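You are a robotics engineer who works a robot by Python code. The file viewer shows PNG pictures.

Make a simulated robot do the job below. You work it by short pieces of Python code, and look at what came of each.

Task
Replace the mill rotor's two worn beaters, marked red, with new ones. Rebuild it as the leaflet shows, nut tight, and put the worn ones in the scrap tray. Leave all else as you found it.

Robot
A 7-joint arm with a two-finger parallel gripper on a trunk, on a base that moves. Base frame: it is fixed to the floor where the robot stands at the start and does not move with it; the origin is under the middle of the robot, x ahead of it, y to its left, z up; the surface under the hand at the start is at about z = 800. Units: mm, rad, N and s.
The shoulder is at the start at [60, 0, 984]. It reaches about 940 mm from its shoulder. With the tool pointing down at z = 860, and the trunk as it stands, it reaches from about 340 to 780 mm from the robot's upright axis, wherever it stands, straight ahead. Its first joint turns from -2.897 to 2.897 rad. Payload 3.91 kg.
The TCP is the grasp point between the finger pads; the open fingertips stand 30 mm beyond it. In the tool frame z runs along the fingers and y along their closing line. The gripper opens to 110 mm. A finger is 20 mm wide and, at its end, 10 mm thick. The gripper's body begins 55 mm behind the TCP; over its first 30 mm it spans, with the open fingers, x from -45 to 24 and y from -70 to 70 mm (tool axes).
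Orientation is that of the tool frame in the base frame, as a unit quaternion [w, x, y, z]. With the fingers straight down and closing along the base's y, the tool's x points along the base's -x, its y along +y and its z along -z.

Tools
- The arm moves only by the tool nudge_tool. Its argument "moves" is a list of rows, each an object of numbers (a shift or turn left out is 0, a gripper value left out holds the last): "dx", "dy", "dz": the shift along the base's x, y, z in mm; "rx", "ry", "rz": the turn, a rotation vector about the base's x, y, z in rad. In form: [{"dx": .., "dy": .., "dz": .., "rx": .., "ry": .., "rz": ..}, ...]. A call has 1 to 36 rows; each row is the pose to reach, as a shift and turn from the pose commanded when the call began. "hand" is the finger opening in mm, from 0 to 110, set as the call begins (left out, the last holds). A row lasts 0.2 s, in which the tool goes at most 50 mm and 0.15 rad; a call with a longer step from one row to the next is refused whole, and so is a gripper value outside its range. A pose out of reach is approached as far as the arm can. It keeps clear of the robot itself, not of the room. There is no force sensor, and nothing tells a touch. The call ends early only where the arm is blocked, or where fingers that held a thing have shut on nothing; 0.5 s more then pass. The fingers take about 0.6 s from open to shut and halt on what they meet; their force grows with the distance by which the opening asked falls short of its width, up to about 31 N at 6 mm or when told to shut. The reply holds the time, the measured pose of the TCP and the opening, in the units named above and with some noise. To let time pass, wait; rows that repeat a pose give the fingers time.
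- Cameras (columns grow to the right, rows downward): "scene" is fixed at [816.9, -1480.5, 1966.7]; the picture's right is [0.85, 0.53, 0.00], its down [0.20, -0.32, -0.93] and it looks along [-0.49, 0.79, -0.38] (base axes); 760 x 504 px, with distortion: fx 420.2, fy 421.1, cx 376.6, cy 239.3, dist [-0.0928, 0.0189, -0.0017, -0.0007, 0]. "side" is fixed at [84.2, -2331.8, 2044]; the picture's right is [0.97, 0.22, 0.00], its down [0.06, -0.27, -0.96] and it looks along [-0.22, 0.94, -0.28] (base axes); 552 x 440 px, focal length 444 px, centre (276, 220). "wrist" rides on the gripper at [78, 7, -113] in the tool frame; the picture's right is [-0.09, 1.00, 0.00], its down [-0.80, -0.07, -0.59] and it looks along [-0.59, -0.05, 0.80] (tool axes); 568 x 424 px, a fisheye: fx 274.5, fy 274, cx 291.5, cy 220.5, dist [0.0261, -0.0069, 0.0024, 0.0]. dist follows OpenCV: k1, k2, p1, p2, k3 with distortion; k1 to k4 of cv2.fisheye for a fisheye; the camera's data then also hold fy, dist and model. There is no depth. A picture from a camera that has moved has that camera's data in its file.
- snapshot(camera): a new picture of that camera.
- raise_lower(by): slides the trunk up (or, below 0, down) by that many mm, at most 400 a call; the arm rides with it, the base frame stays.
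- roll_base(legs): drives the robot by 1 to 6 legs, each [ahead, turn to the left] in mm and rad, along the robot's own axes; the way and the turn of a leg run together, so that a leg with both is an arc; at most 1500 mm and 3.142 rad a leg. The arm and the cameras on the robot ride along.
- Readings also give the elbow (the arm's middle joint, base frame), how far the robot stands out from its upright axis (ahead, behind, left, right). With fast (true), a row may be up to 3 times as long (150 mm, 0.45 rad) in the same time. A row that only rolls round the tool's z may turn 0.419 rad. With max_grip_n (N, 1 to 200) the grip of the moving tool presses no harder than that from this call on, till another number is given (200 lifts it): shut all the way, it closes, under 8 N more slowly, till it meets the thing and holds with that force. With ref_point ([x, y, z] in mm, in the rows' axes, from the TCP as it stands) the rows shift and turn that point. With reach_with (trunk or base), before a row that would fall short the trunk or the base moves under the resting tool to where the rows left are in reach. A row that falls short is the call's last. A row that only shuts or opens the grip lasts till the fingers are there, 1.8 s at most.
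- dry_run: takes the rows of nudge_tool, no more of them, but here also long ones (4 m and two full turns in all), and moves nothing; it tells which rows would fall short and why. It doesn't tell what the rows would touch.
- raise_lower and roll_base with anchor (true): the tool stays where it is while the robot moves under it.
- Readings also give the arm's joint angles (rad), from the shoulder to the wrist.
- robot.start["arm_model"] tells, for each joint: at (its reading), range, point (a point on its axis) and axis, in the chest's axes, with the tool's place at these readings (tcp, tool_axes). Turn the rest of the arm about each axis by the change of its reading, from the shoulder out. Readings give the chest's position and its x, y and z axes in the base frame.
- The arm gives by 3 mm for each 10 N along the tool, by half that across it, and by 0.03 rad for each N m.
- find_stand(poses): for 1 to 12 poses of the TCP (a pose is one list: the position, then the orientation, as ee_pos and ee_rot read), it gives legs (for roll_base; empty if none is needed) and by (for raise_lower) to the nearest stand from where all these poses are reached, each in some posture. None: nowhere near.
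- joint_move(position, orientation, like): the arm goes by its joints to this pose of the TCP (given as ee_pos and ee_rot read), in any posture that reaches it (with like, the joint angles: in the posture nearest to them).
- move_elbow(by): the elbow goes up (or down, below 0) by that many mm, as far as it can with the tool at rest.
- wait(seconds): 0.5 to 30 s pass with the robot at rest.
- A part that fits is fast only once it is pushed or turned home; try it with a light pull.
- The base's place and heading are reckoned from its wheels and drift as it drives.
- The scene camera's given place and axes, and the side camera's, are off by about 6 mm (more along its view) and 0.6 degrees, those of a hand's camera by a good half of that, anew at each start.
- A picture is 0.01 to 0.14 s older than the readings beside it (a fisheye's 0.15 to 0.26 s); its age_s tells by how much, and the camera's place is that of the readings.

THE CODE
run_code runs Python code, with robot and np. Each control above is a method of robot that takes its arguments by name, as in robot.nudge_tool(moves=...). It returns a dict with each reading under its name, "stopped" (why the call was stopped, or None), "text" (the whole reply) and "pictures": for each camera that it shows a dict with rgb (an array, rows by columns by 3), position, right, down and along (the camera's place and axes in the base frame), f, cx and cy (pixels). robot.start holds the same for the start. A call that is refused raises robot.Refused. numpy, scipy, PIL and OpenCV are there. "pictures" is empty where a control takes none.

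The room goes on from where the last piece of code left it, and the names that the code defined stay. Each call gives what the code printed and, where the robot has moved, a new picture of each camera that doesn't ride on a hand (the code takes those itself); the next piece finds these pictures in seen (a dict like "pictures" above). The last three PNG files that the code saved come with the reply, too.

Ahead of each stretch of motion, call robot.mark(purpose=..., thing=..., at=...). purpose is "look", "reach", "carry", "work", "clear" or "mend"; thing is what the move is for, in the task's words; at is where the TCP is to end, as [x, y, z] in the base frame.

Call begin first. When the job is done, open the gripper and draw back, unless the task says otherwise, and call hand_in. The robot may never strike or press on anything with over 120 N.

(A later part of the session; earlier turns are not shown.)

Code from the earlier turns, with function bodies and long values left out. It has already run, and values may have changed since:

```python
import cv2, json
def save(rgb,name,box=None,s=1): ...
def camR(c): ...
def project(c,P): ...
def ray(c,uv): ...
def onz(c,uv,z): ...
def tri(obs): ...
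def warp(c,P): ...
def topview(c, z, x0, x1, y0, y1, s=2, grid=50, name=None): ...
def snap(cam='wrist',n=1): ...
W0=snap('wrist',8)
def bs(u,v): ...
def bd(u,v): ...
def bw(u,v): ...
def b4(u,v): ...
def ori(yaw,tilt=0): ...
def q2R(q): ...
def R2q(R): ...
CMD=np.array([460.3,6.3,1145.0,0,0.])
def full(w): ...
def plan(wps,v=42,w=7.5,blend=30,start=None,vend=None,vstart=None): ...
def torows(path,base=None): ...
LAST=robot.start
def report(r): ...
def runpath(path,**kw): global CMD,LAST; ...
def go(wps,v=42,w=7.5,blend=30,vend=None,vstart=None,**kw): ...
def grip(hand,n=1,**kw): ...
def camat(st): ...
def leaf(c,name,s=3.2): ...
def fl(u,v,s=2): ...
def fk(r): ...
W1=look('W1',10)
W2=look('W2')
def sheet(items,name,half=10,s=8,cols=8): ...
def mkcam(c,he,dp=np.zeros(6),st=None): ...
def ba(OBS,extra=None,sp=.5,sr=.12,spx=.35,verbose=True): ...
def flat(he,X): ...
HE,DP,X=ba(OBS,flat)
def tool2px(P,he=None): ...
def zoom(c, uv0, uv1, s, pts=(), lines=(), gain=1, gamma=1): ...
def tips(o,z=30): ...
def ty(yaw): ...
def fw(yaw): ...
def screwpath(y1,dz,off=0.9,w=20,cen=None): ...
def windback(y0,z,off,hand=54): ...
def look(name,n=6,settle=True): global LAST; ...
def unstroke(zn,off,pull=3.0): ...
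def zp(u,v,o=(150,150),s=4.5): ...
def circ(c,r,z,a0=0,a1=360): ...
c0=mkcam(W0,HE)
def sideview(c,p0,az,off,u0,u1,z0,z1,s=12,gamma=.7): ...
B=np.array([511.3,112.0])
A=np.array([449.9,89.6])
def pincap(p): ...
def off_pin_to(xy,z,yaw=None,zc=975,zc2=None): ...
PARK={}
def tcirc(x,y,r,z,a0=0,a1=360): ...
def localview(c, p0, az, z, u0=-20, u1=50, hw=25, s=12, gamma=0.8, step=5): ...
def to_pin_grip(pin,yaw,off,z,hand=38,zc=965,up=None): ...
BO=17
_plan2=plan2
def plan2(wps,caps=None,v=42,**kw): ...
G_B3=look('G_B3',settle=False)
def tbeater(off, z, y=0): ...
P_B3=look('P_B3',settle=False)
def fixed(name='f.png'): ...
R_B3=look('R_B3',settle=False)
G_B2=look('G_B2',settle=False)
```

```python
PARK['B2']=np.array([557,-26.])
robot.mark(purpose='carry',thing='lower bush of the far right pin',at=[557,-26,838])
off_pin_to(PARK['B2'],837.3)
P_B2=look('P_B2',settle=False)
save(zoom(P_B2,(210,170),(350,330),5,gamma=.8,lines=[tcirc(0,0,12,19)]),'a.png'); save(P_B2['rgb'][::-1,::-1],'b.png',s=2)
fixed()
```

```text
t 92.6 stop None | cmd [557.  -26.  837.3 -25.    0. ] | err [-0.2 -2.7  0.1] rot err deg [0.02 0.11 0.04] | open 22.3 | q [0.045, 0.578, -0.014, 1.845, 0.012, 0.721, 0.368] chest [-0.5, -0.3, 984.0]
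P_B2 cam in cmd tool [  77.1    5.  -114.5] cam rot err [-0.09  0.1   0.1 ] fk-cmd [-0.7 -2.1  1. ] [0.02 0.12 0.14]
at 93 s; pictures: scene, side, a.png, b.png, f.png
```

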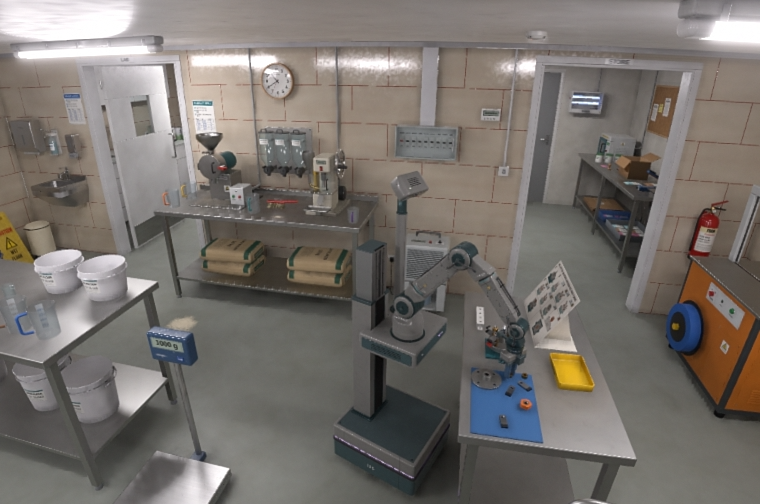

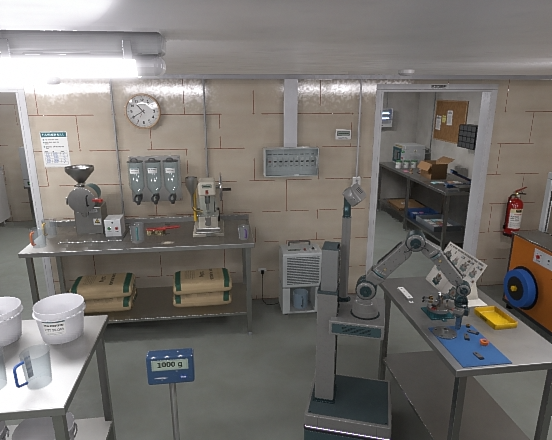

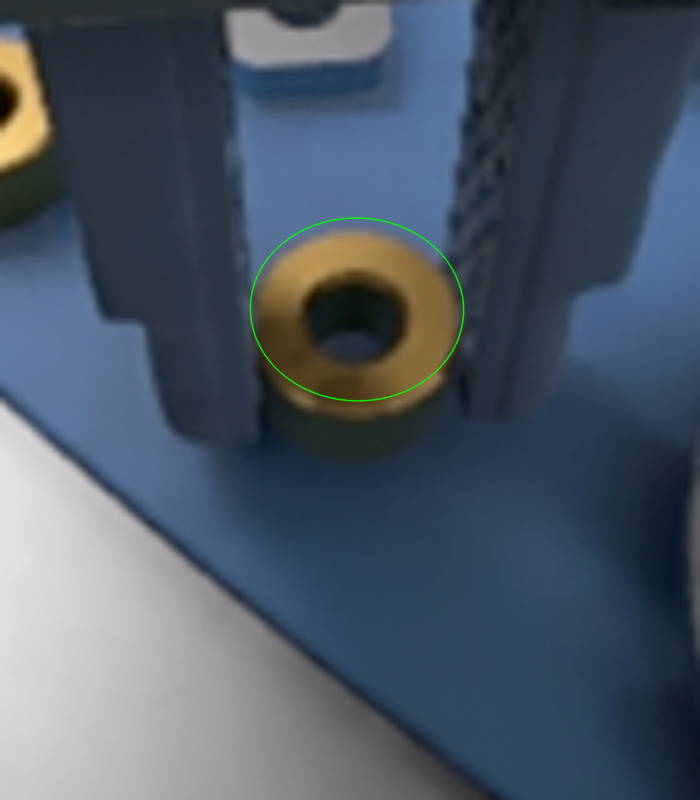

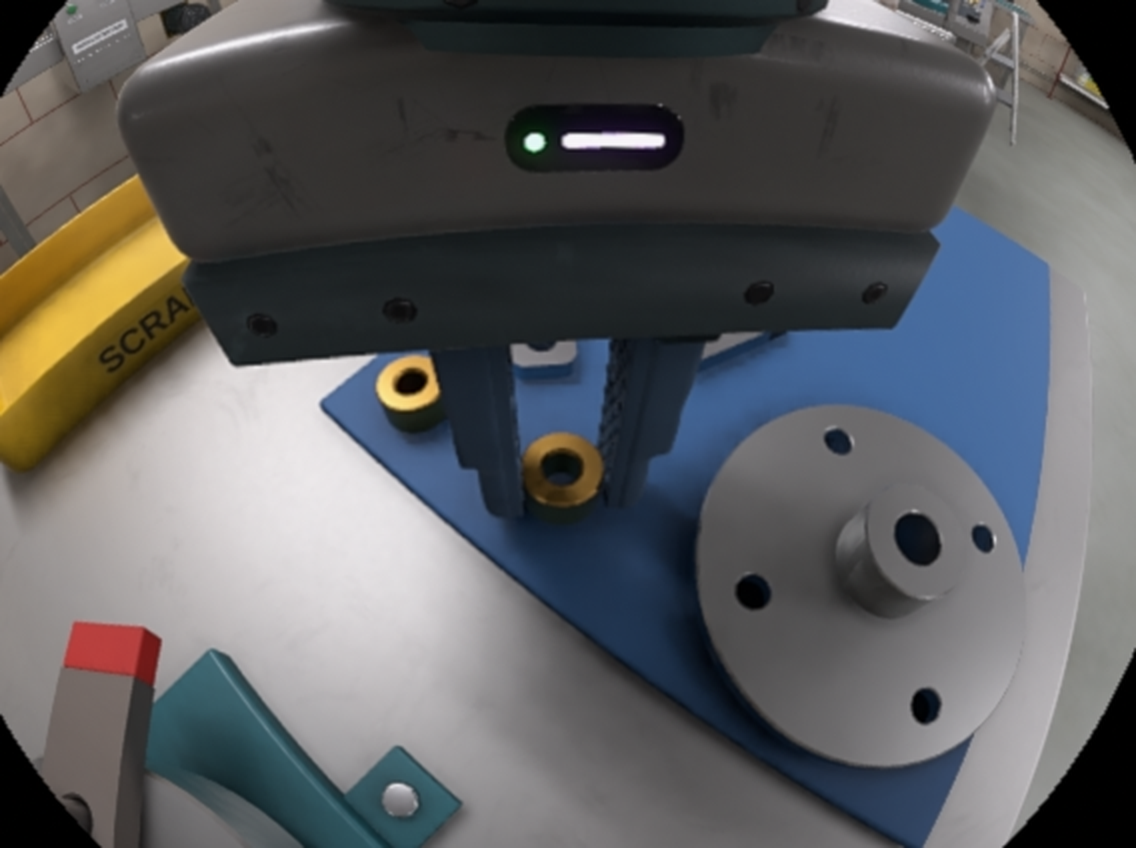

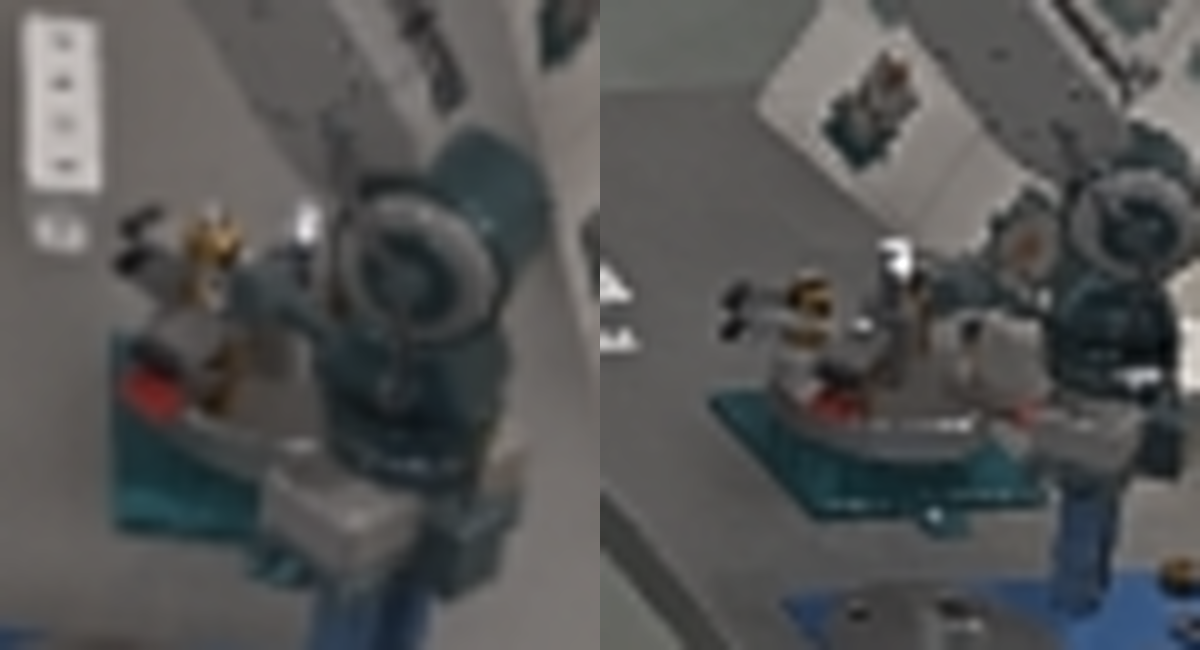

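```python
robot.mark(purpose='clear',thing='lower bush of the far right pin',at=[557,-26,838])
runpath([full([*PARK['B2'],838,-25])]*2,hand=38)
R_B2=look('R_B2',settle=False)
robot.mark(purpose='reach',thing='worn beater on the far right pin',at=[*map(float,B+BO*fw(-25)),883.2])
to_pin_grip(B,-25,BO,883.2); grip(0)
G_B1=look('G_B1',settle=False)
save(zoom(G_B1,(210,170),(350,330),5,gamma=.8,lines=[tcirc(BO,0,6,23.7),tbeater(BO,23.7)]),'a.png')
c1=mkcam(W1,HE); c2=mkcam(W2,HE)
print('near-left rim',tri([(c1,fl(890,692)),(c2,fl(303,500))]))
print('near-right rim',tri([(c1,fl(1032,627)),(c0,bw(607,472))]))
for uv in[(945,583),(1032,627),(890,692)]: print(onz(c1,fl(*uv),835))
print(onz(c2,fl(186,447),835))
topview(c1,835,620,920,-80,280,3,50,'b.png')
```

```text
t 93.4 stop None | cmd [557. -26. 838. -25.   0.] | err [-0.1 -2.7 -0.8] rot err deg [0.   0.   0.04] | open 37.3 | q [0.045, 0.578, -0.014, 1.845, 0.012, 0.719, 0.368] chest [-0.3, -0.3, 983.9]
R_B2 cam in cmd tool [  77.1    5.1 -113.6] cam rot err [-0.1   0.09  0.1 ] fk-cmd [-0.1 -2.1 -0. ] [0.02 0.02 0.14]
t 95.9 stop None | cmd [526.7 104.8 883.2 -25.    0. ] | err [-0.8 -1.1 -0.4] rot err deg [0.02 0.11 0.04] | open 37.3 | q [-0.194, 0.459, 0.03, 1.892, -0.017, 0.792, 0.668] chest [-0.4, -0.3, 984.0]
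t 96.4 stop None | cmd [526.7 104.8 883.2 -25.    0. ] | err [-0.4 -0.9 -0.4] rot err deg [0.   0.   0.04] | open 23.3 | q [-0.194, 0.459, 0.03, 1.89, -0.017, 0.792, 0.668] chest [-0.3, -0.3, 983.9]
G_B1 cam in cmd tool [  78.8    6.4 -114.3] cam rot err [-0.04  0.04  0.1 ] fk-cmd [-0.3 -1.5  0.9] [ 0.08 -0.03  0.06]
near-left rim (array([676.93972977, 185.38101877, 830.36261546]), [array([-1.7, -1.6]), array([2.7, 0.4])])
near-right rim (array([741.13539726,  10.49098052, 834.60884745]), [array([-1.2, -1.7]), array([1.1, 1.9])])
[866.79584748  60.49226226 835.        ]
[747.51345037   9.76614228 835.        ]
[675.67083255 189.77018697 835.        ]
[794.14502721 231.80308844 835.        ]
at 96 s; pictures: scene, side, a.png, b.png
```

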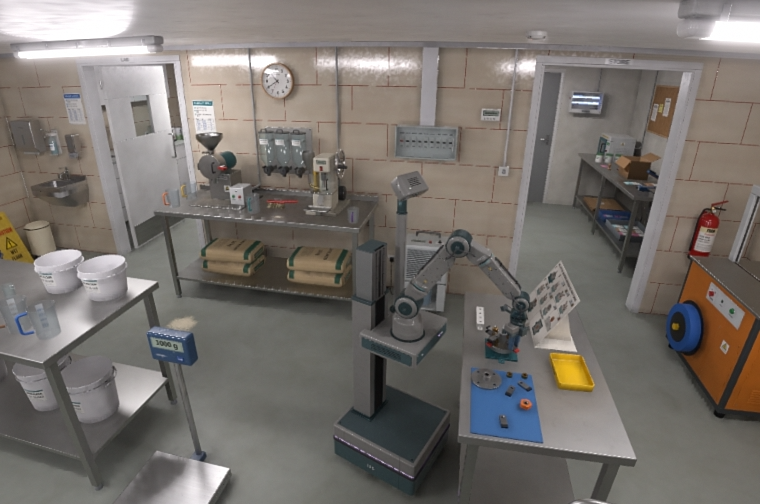

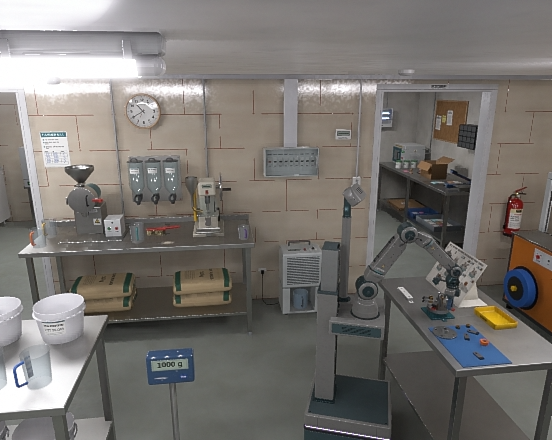

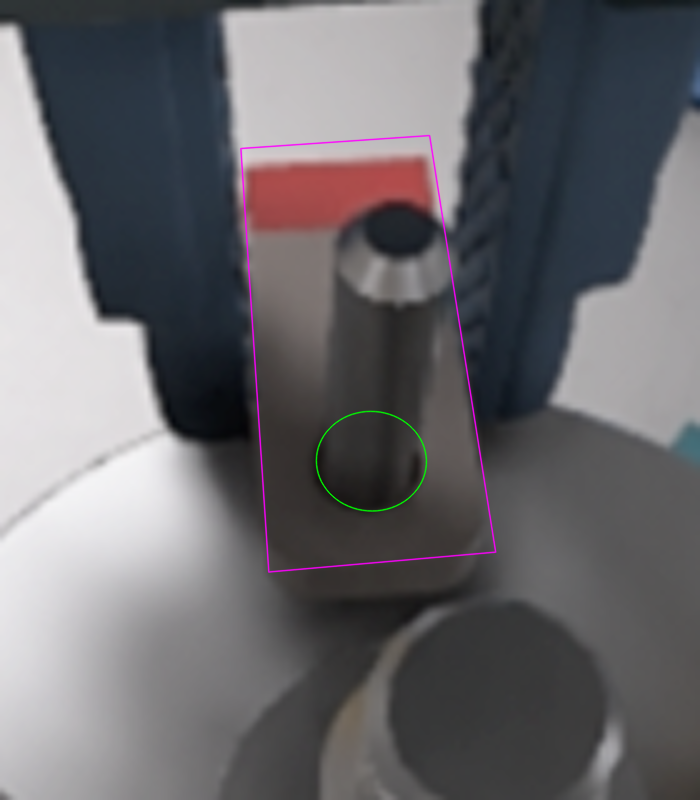

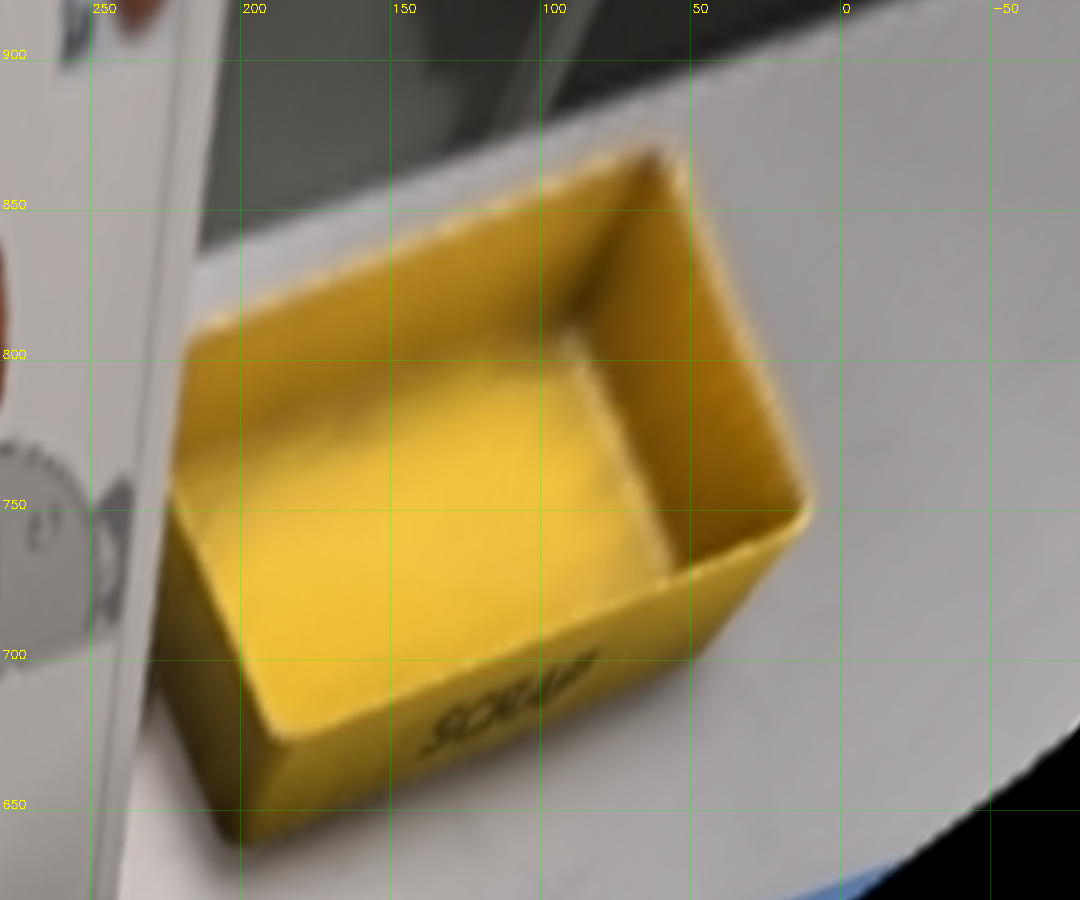

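```python
T1=np.array([741,138.]); T2=np.array([766,68.])
p=plan2([[CMD[0],CMD[1],972,-25],[*T1,945,-70],[*T1,838,-70]],pincap,blend=[(22,35),(60,55)],v0=.15,v1=.08)
d=robot.dry_run(moves=torows(list(p)+[full([*T2,838,-70])])); print(d['text'])
assert 'every row is in reach' in robot.dry_run(moves=torows(p))['text']
robot.mark(purpose='carry',thing='worn beater',at=[741,138,838])
runpath(p)
P_B1=look('P_B1',settle=False)
save(P_B1['rgb'][::-1,::-1],'b.png',s=2); fixed()
```

```text
every row is in reach
t 99.8 stop None | cmd [741. 138. 838. -70.   0.] | err [ 0.1 -1.4  2. ] rot err deg [-0.03  0.16 -0.21] | open 23.3 | q [-0.246, 1.089, -0.127, 0.833, 0.119, 1.229, 1.372] chest [-0.6, -0.3, 984.1]
P_B1 cam in cmd tool [  75.8    7.  -114.4] cam rot err [ 0.02  0.3  -0.25] fk-cmd [-0.  -2.7  1. ] [-0.06  0.19 -0.23]
at 100 s; pictures: scene, side, b.png, f.png
```

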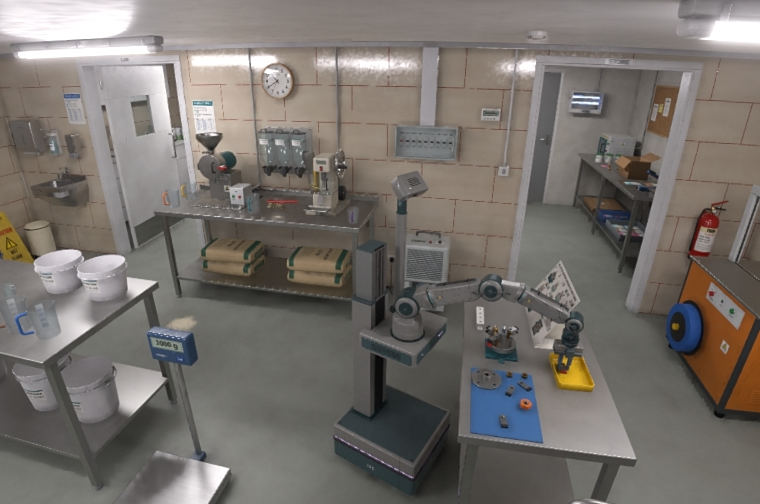

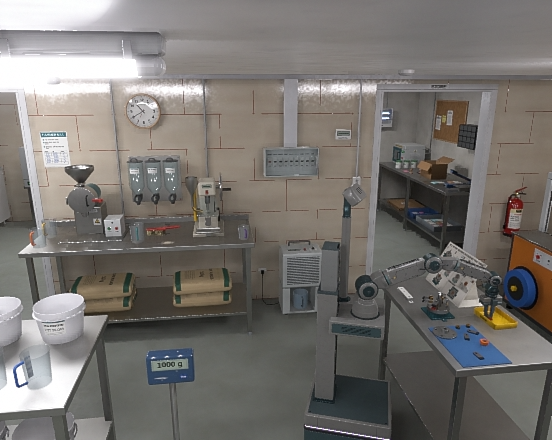

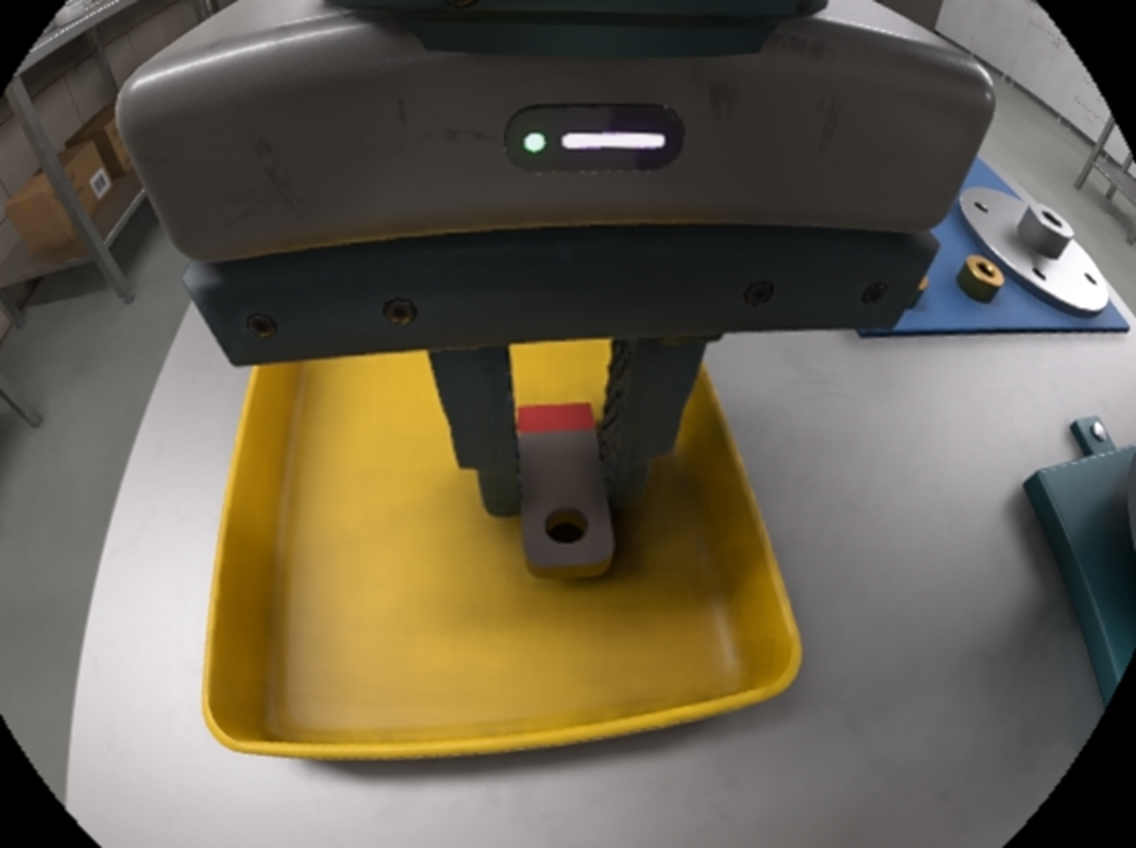

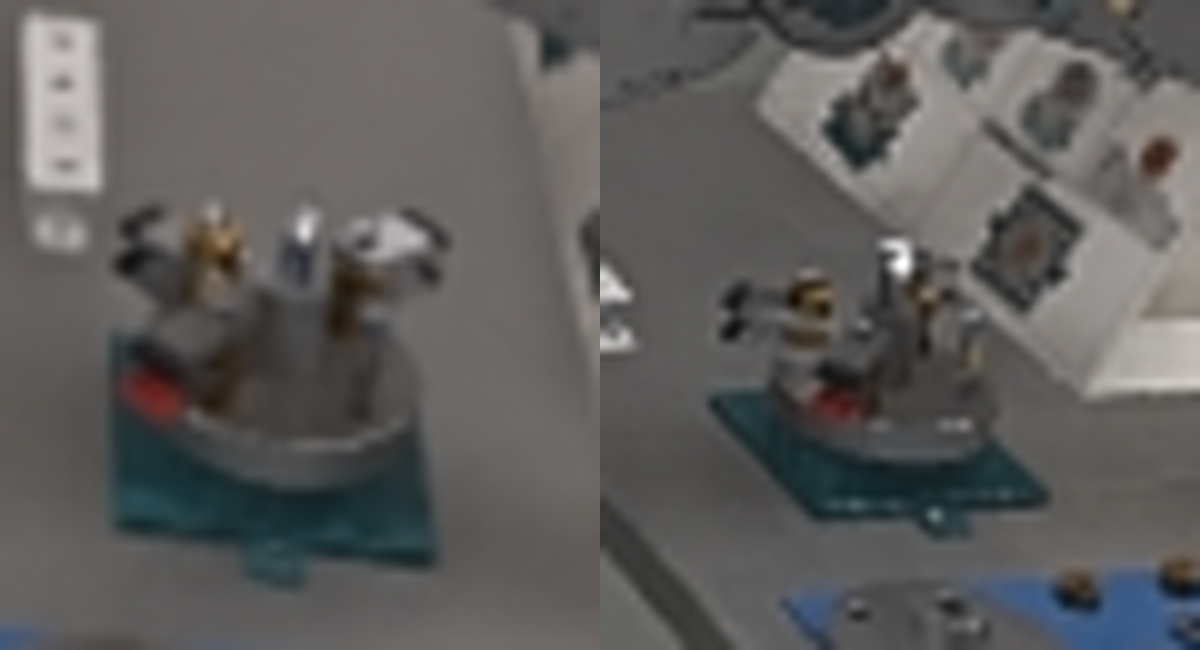

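```python
robot.mark(purpose='clear',thing='worn beater',at=[741,138,839])
runpath([full([*T1,839,-70])]*2,hand=38)
robot.mark(purpose='reach',thing='new beater',at=[585,-116,837])
p=plan2([[*T1,915,-71],[585.3,-116,915,-90],[585.3,-116,862,-91]],blend=[(35,50),(60,45)])
runpath(p)
N1=look('N1')
c=mkcam(N1,HE)
save(localview(c,CMD[:2]-BO*fw(CMD[3]),CMD[3],813.3,u1=55),'a.png'); save(N1['rgb'][::-1,::-1],'b.png',s=2)
```

```text
t 100.5 stop None | cmd [741. 138. 839. -70.   0.] | err [ 0.8 -1.7 -0.9] rot err deg [-0.19  0.13  0.2 ] | open 38.2 | q [-0.246, 1.091, -0.126, 0.831, 0.117, 1.23, 1.367] chest [-0.3, -0.3, 983.9]
t 103.3 stop None | cmd [ 585.3 -116.   862.   -91.     0. ] | err [-0.7 -1.4 -0.6] rot err deg [-0.08 -0.24 -0.13] | open 38.2 | q [0.066, 0.625, -0.213, 1.682, 0.166, 0.848, 1.239] chest [0.9, -0.1, 983.3]
t 103.8 stop None | cmd [ 585.3 -116.   862.   -91.     0. ] | err [-0.5 -1.4 -0.2] rot err deg [-0.08 -0.24  0.03] | open 38.2 | q [0.066, 0.625, -0.213, 1.681, 0.166, 0.848, 1.239] chest [0.9, -0.1, 983.2]
N1 cam in cmd tool [  78.6    6.4 -113.7] cam rot err [ 0.   -0.14  0.08] fk-cmd [ 0.8 -1.5  0.7] [-0.05 -0.29 -0.01]
at 104 s; pictures: scene, side, a.png, b.png
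```

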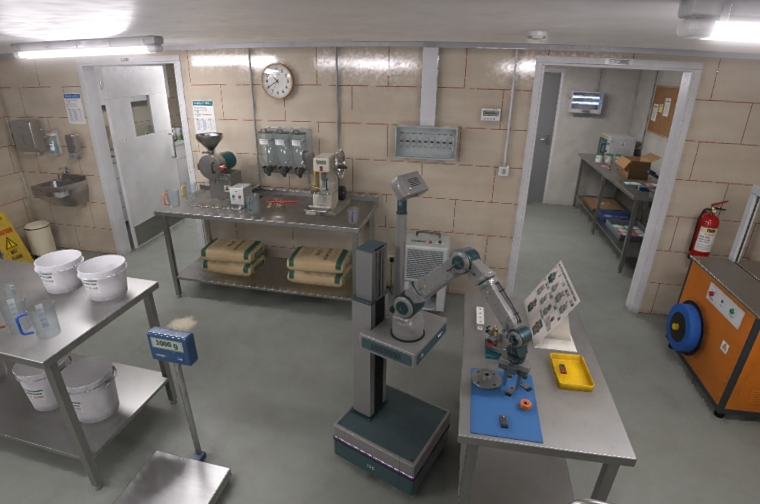

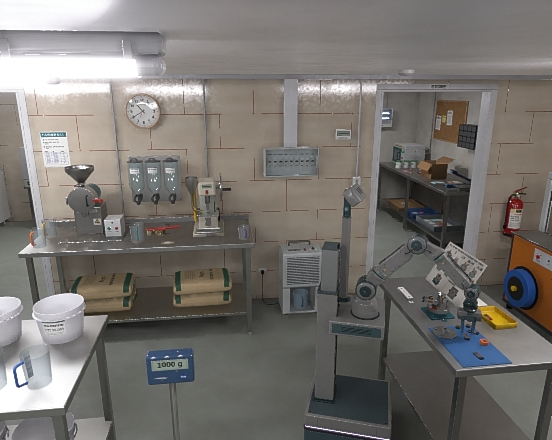

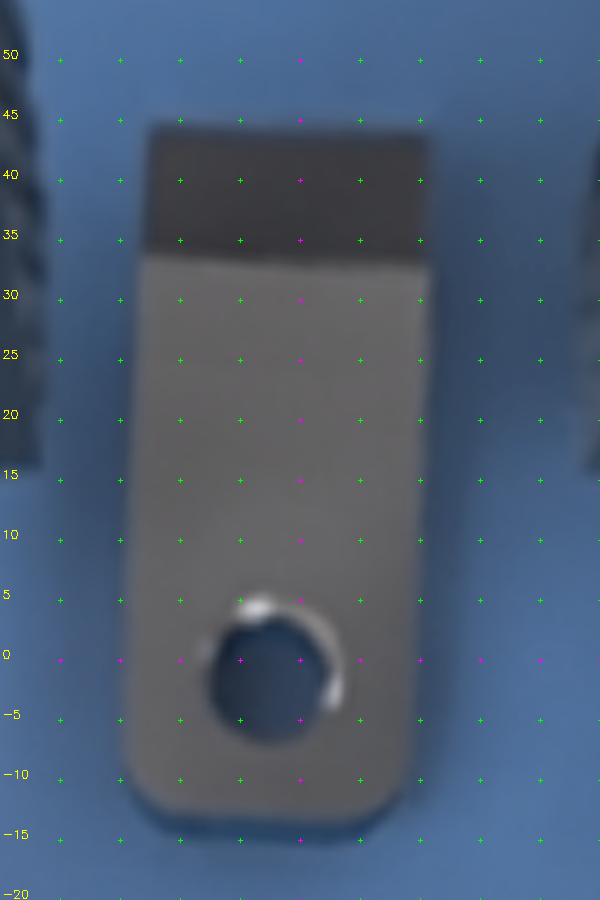

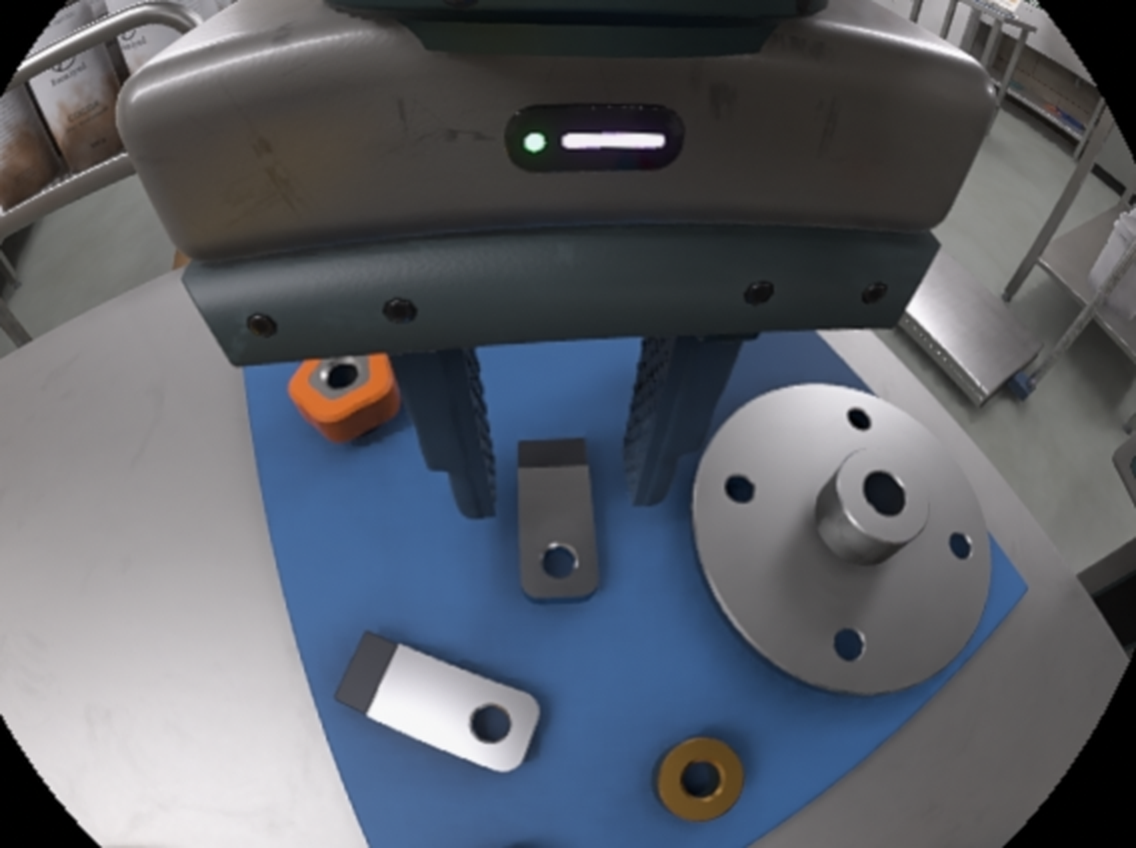

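```python
GO=12
def loc(p0,az,u,v): return np.array(p0)+u*fw(az)+v*ty(az)
h=loc(CMD[:2]-BO*fw(CMD[3]),CMD[3],-0.9,2.4); yw=-92.9
go([[*(h+GO*fw(yw)),836.8,yw]],v=16); grip(0)
G_N1=look('G_N1',settle=False)
assert 21<LAST['opening']<26
robot.mark(purpose='carry',thing='new beater',at=[*map(float,B+GO*fw(-25)),883])
def to_hover(xy,yaw,z=948,zc=972):
    p=plan2([[CMD[0],CMD[1],zc-20,CMD[3]+.25*(yaw-CMD[3])],[*xy,zc,yaw],[*xy,z,yaw]],blend=[(75,60),(40,22)],v1=.1)
    return runpath(p)
to_hover(B+GO*fw(-25),-25,z=968,zc=985)
H_N1=look('H_N1',10)
c=mkcam(H_N1,HE)
def tbeater(off,z,y=0): return tool2px([[off+12,y+12,z],[off+12,y-12,z],[off-45.5,y-12,z],[off-45.5,y+12,z],[off+12,y+12,z]])
save(zoom(H_N1,(190,180),(380,360),6.5,gamma=.8,lines=[tcirc(GO,0,6,23.5),tbeater(GO,23.5)]+[project(c,circ(p,3,907)) for p in(B,A,X['C'])]),'a.png')
```

```text
t 105.0 stop None | cmd [ 587.4 -110.1  836.8  -92.9    0. ] | err [ 0.4 -1.3  1.1] rot err deg [-0.   -0.16  0.15] | open 38.2 | q [0.054, 0.668, -0.213, 1.689, 0.183, 0.801, 1.269] chest [0.9, -0.1, 983.3]
t 105.6 stop None | cmd [ 587.4 -110.1  836.8  -92.9    0. ] | err [ 0.6 -1.3  0.8] rot err deg [-0.09 -0.24  0.15] | open 23.1 | q [0.052, 0.668, -0.213, 1.689, 0.183, 0.801, 1.269] chest [0.9, -0.1, 983.2]
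G_N1 cam in cmd tool [  78.9    7.  -114.2] cam rot err [ 0.02 -0.11  0.35] fk-cmd [ 1.2 -0.1  0.8] [-0.05 -0.17  0.25]
t 108.7 stop None | cmd [522.2 106.9 968.  -25.    0. ] | err [ 1.2  0.4 -0.7] rot err deg [ 0.11 -0.02  0.29] | open 23.1 | q [-0.169, 0.333, 0.07, 1.808, -0.026, 1.0, 0.681] chest [0.9, -0.0, 983.2]
t 109.2 stop None | cmd [522.2 106.9 968.  -25.    0. ] | err [ 1.5  0.5 -0.2] rot err deg [ 0.11 -0.02  0.29] | open 23.1 | q [-0.169, 0.332, 0.07, 1.806, -0.026, 1.0, 0.682] chest [0.9, -0.0, 983.2]
H_N1 cam in cmd tool [  78.     6.9 -114.3] cam rot err [-0.06 -0.12  0.19] fk-cmd [ 2.4 -0.2  1.3] [ 0.11 -0.23  0.19]
at 109 s; pictures: scene, side, a.png
```

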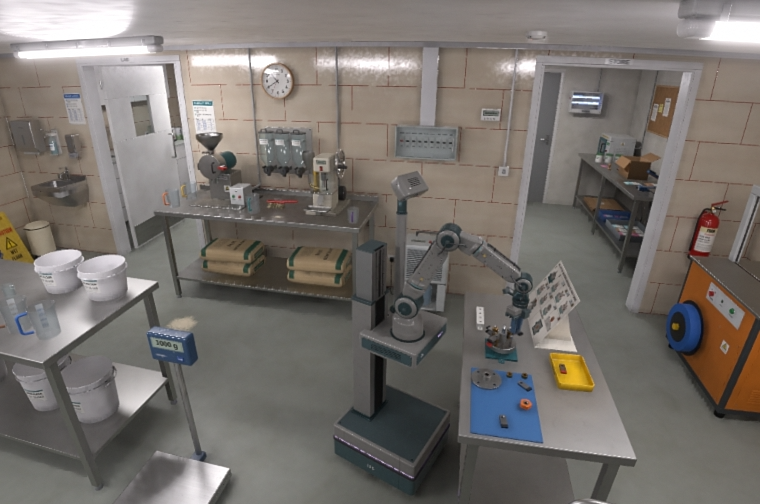

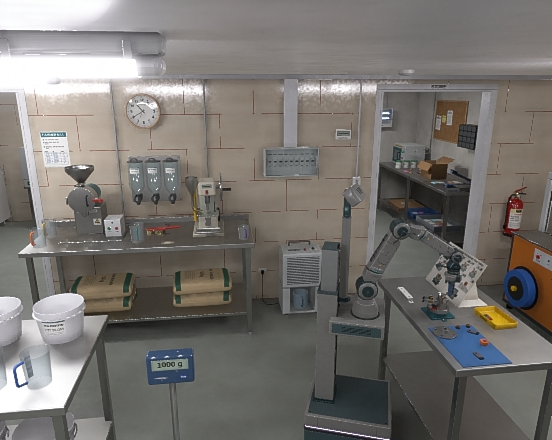

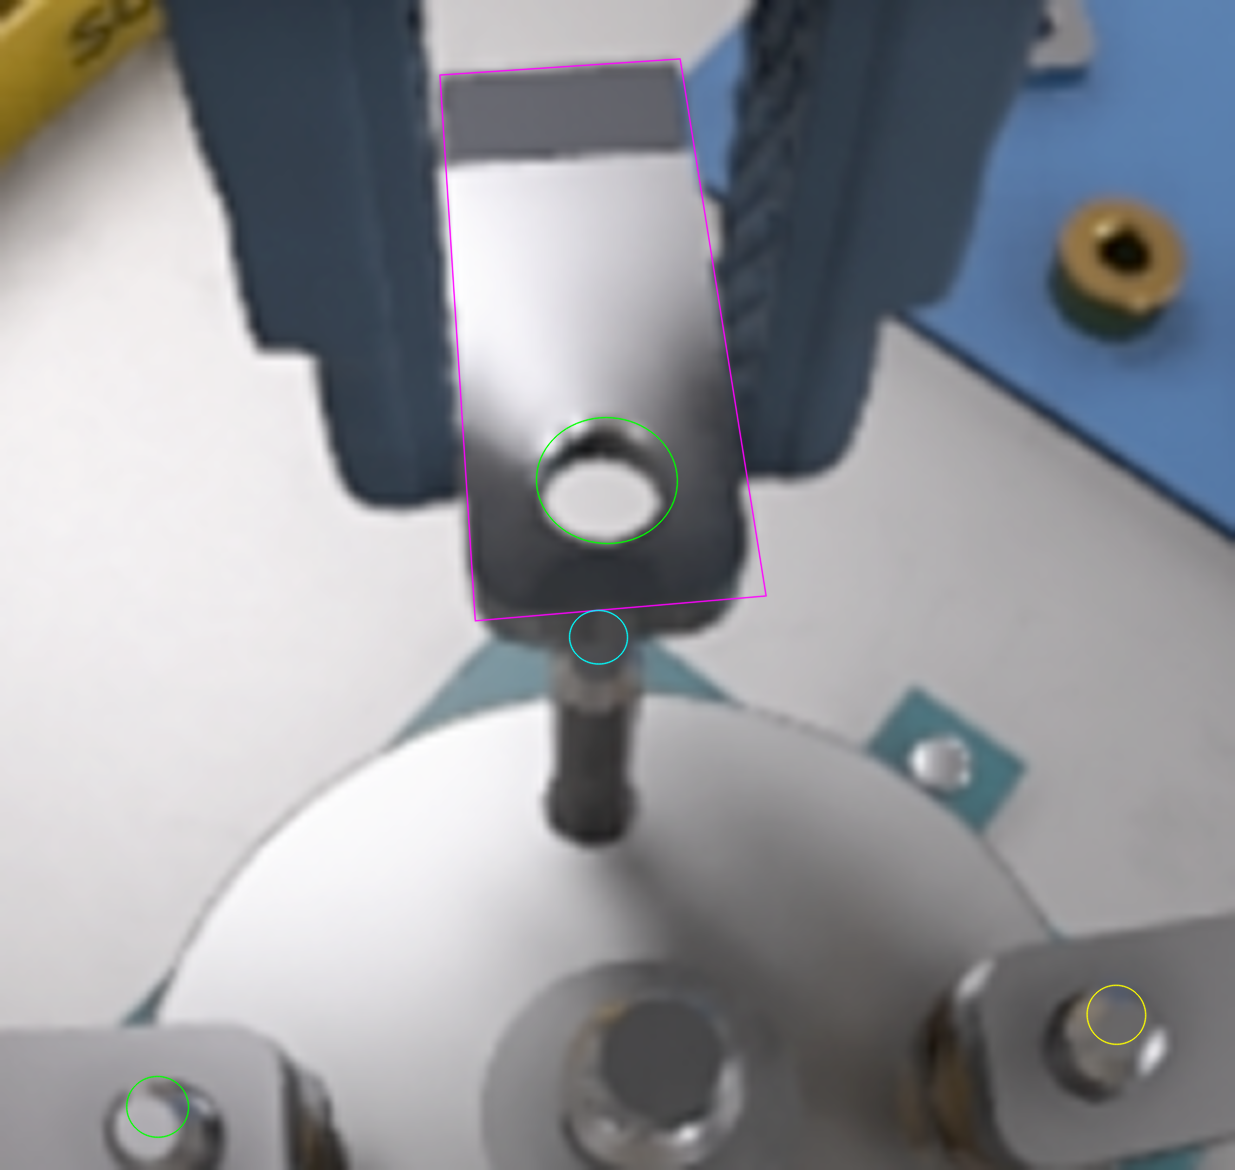

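```python
def zerr(): return (LAST['ee_pos'][2]+fk(LAST)[0][2]-.5)/2-CMD[2]
def insert(xy,yaw,zb,zend):
    # zb: tool z of the part's underside
    z1=907+zb-9
    p=plan2([[*xy,907+zb+8,yaw],[*xy,z1,yaw]],lambda p:5 if p[2]<907+zb+3 else 18,v=18,blend=4,v1=.25)
    runpath(p)
    if zerr()>2.2 or LAST['stopped']: print('NOT ENTERED',zerr()); return False
    runpath(plan2([[*xy,zend,yaw]],v=12,v0=.4,v1=.2)); print('zerr',zerr())
    return True
xy=B+(GO-.1)*fw(-25)
ok=insert(xy,-25,31.5,882.6)
I_N1=look('I_N1',settle=False)
save(zoom(I_N1,(210,170),(350,330),6,gamma=.7,lines=[tcirc(GO,0,6,23.5),tbeater(GO,23.5)]),'a.png')
```

```text
t 110.6 stop None | cmd [522.1 107.  929.5 -25.    0. ] | err [-0.3 -0.2 -0.1] rot err deg [ 0.11 -0.02  0.29] | open 23.1 | q [-0.173, 0.38, 0.066, 1.861, -0.031, 0.901, 0.686] chest [1.0, -0.0, 983.2]
t 112.1 stop None | cmd [522.1 107.  882.6 -25.    0. ] | err [ 0.2 -0.8  1.3] rot err deg [0.14 0.09 0.18] | open 23.1 | q [-0.175, 0.452, 0.063, 1.904, -0.035, 0.787, 0.688] chest [0.8, 0.1, 983.3]
zerr 0.7545639653147873
I_N1 cam in cmd tool [  79.2    6.2 -114.5] cam rot err [0.08 0.14 0.25] fk-cmd [ 0.5 -0.2  0.7] [0.14 0.05 0.28]
at 112 s; pictures: scene, side, a.png
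```

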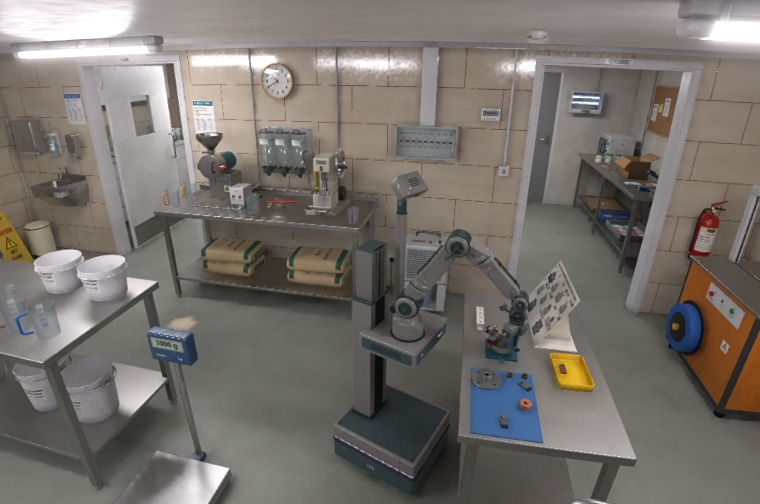

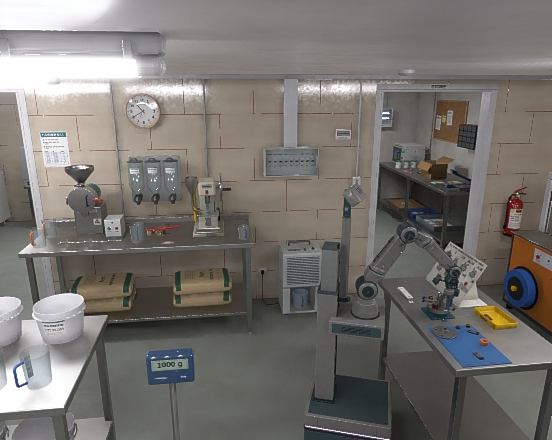

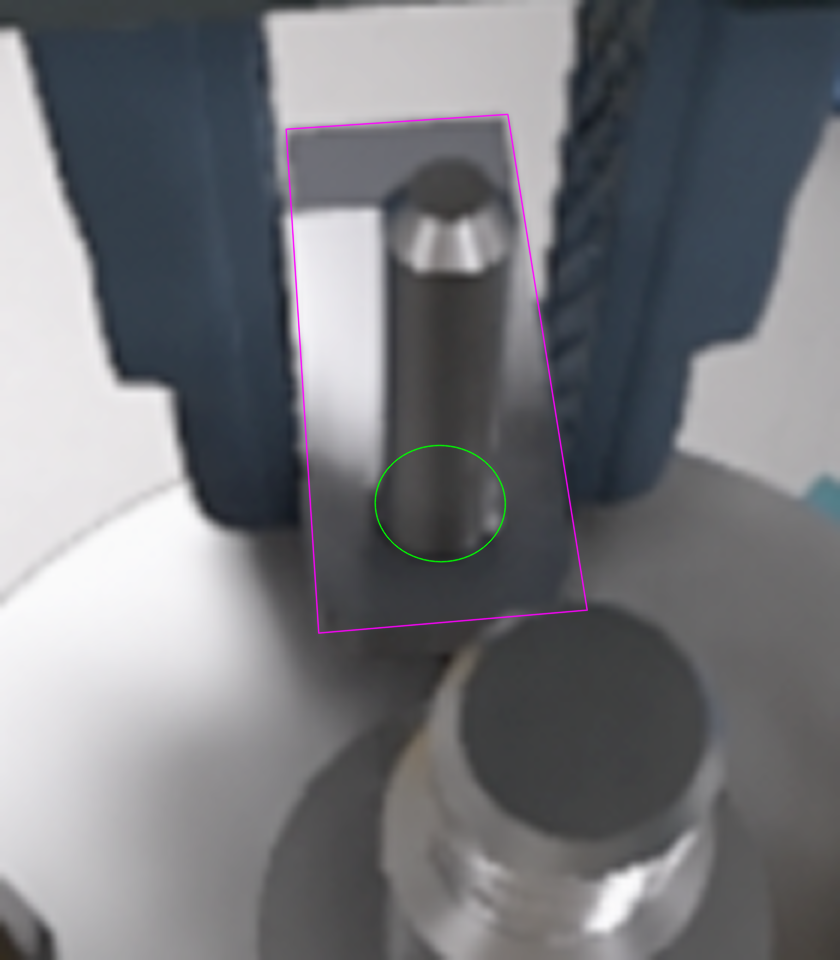

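```python
robot.mark(purpose='clear',thing='new beater',at=[float(CMD[0]),float(CMD[1]),883])
grip(38)
save(np.hstack([localview(mkcam(R_B2,HE),PARK['B2'],-25,819.3,u0=-20,u1=50,hw=19),localview(mkcam(R_B3,HE),PARK['B3']-17*fw(-25),-25,813.3,hw=19),localview(mkcam(R_B2,HE),PARK['B4'],-25,819.3,hw=19)]),'a.png')
save(np.hstack([localview(mkcam(N1,HE),PARK['B2'],-25,819.3,u0=-20,u1=50,hw=19),localview(mkcam(N1,HE),PARK['B3']-17*fw(-25),-25,813.3,hw=19),localview(mkcam(R_B3,HE),PARK['B4'],-25,819.3,hw=19)]),'b.png')
```

```text
t 112.7 stop None | cmd [522.1 107.  882.6 -25.    0. ] | err [ 0.5 -1.6  0.9] rot err deg [0.14 0.09 0.18] | open 38.6 | q [-0.173, 0.452, 0.061, 1.902, -0.035, 0.787, 0.686] chest [0.8, -0.0, 983.3]
at 113 s; pictures: scene, side, a.png, b.png
```

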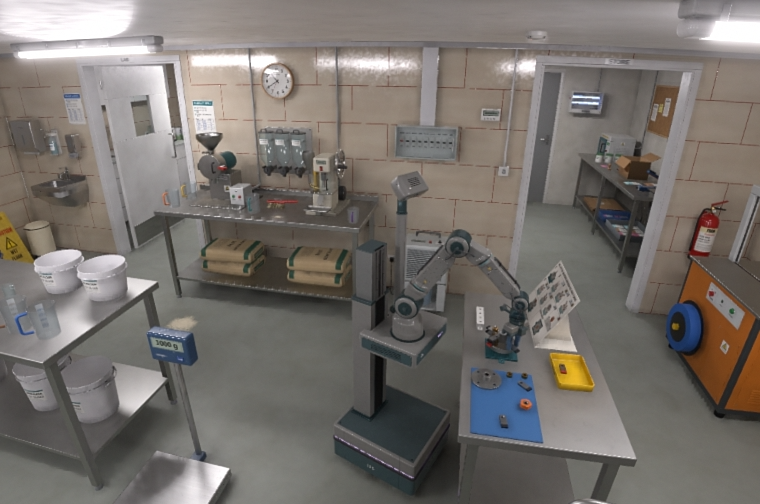

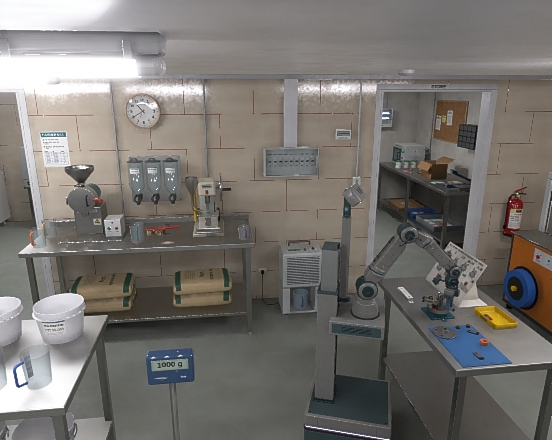

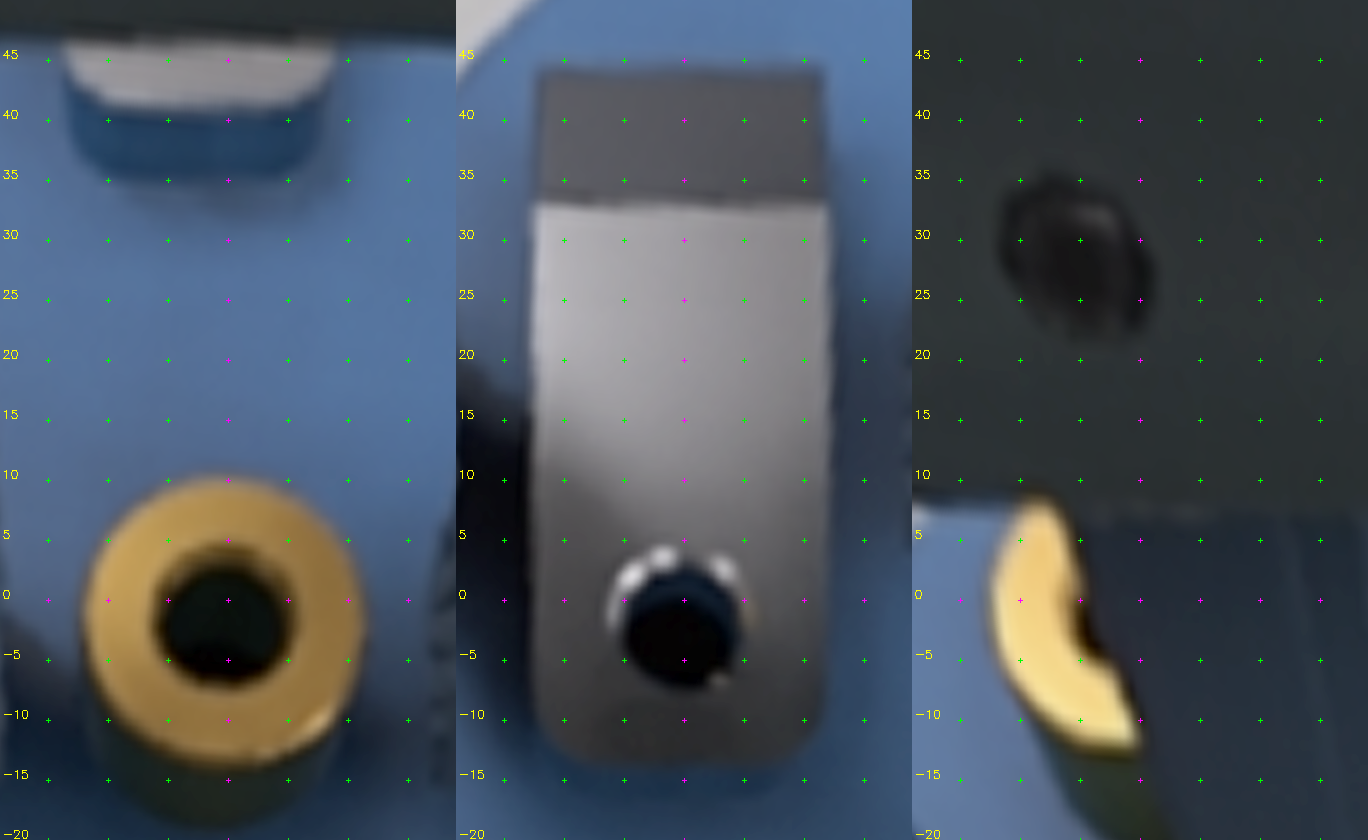

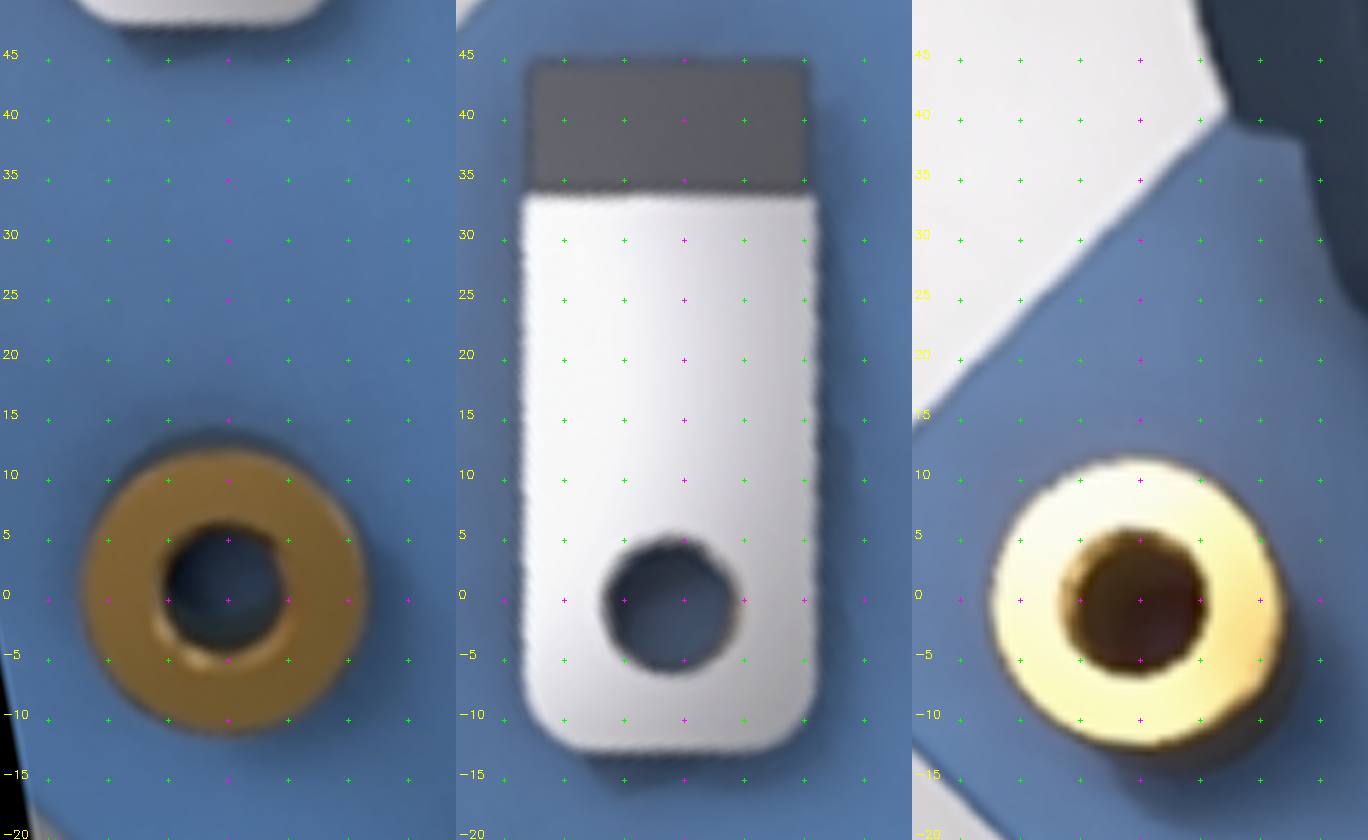

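```python
def pin_to_mat(xy,yaw,z,hand=38,zc=975):
    p=plan2([[CMD[0],CMD[1],zc,CMD[3]],[*xy,zc-20,yaw],[*xy,z,yaw]],blend=[(zc-940,40),(60,80)],v1=.1)
    return runpath(p)
def tcam():
    return mkcam(W0,HE,st=[0,0,0,0,0])
def inhand(c,z,u0=-32,u1=22,hw=18,s=14):
    d=mkcam(c,HE,st=[0,0,0,0,0]); return localview(d,(0,0),0,-z,u0=u0,u1=u1,hw=hw,s=s,gamma=.7)
def hoverview(c,pin,ztop,name='a.png'):
    d=mkcam(c,HE); yaw=c['cmd'][3]
    a=inhand(c,ztop); b=localview(d,pin,yaw,906.6,u0=-32,u1=22,hw=18,s=14,gamma=.7)
    cv2.circle(b,(18*14,22*14),int(3.1*14),(0,255,255),1,cv2.LINE_AA)
    z=zoom(c,(235,185),(330,374),4,gamma=.8)
    save(np.hstack([a,b,z]),name)
xy=loc(PARK['B2'],-25,-.6,.3)
robot.mark(purpose='reach',thing='lower bush on the mat',at=[*map(float,xy),838])
pin_to_mat(xy,-25,838.0); grip(0)
assert 21<LAST['opening']<26
robot.mark(purpose='carry',thing='lower bush',at=[*map(float,B),892])
to_hover(B,-25,z=975,zc=990)
H_B2=look('H_B2',8); hoverview(H_B2,B,18.7)
```

```text
t 115.2 stop None | cmd [556.6 -25.5 838.  -25.    0. ] | err [ 0.2 -0.9 10.6] rot err deg [-0.75 -0.19  0.04] | open 38.7 | q [0.04, 0.56, -0.012, 1.84, -0.007, 0.738, 0.389] chest [-1.6, 0.4, 983.5]
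t 116.0 stop None | cmd [556.6 -25.5 838.  -25.    0. ] | err [ 0.8 -0.  -0.6] rot err deg [-0.14 -0.09  0.29] | open 0.0 | q [0.049, 0.574, -0.003, 1.85, 0.002, 0.714, 0.379] chest [1.0, -0.0, 982.3]
Traceback (most recent call last):
  File "code44", line 18, in <module>
    assert 21<LAST['opening']<26
           ^^^^^^^^^^^^^^^^^^^^^
AssertionError
at 116 s; pictures: scene, side
```

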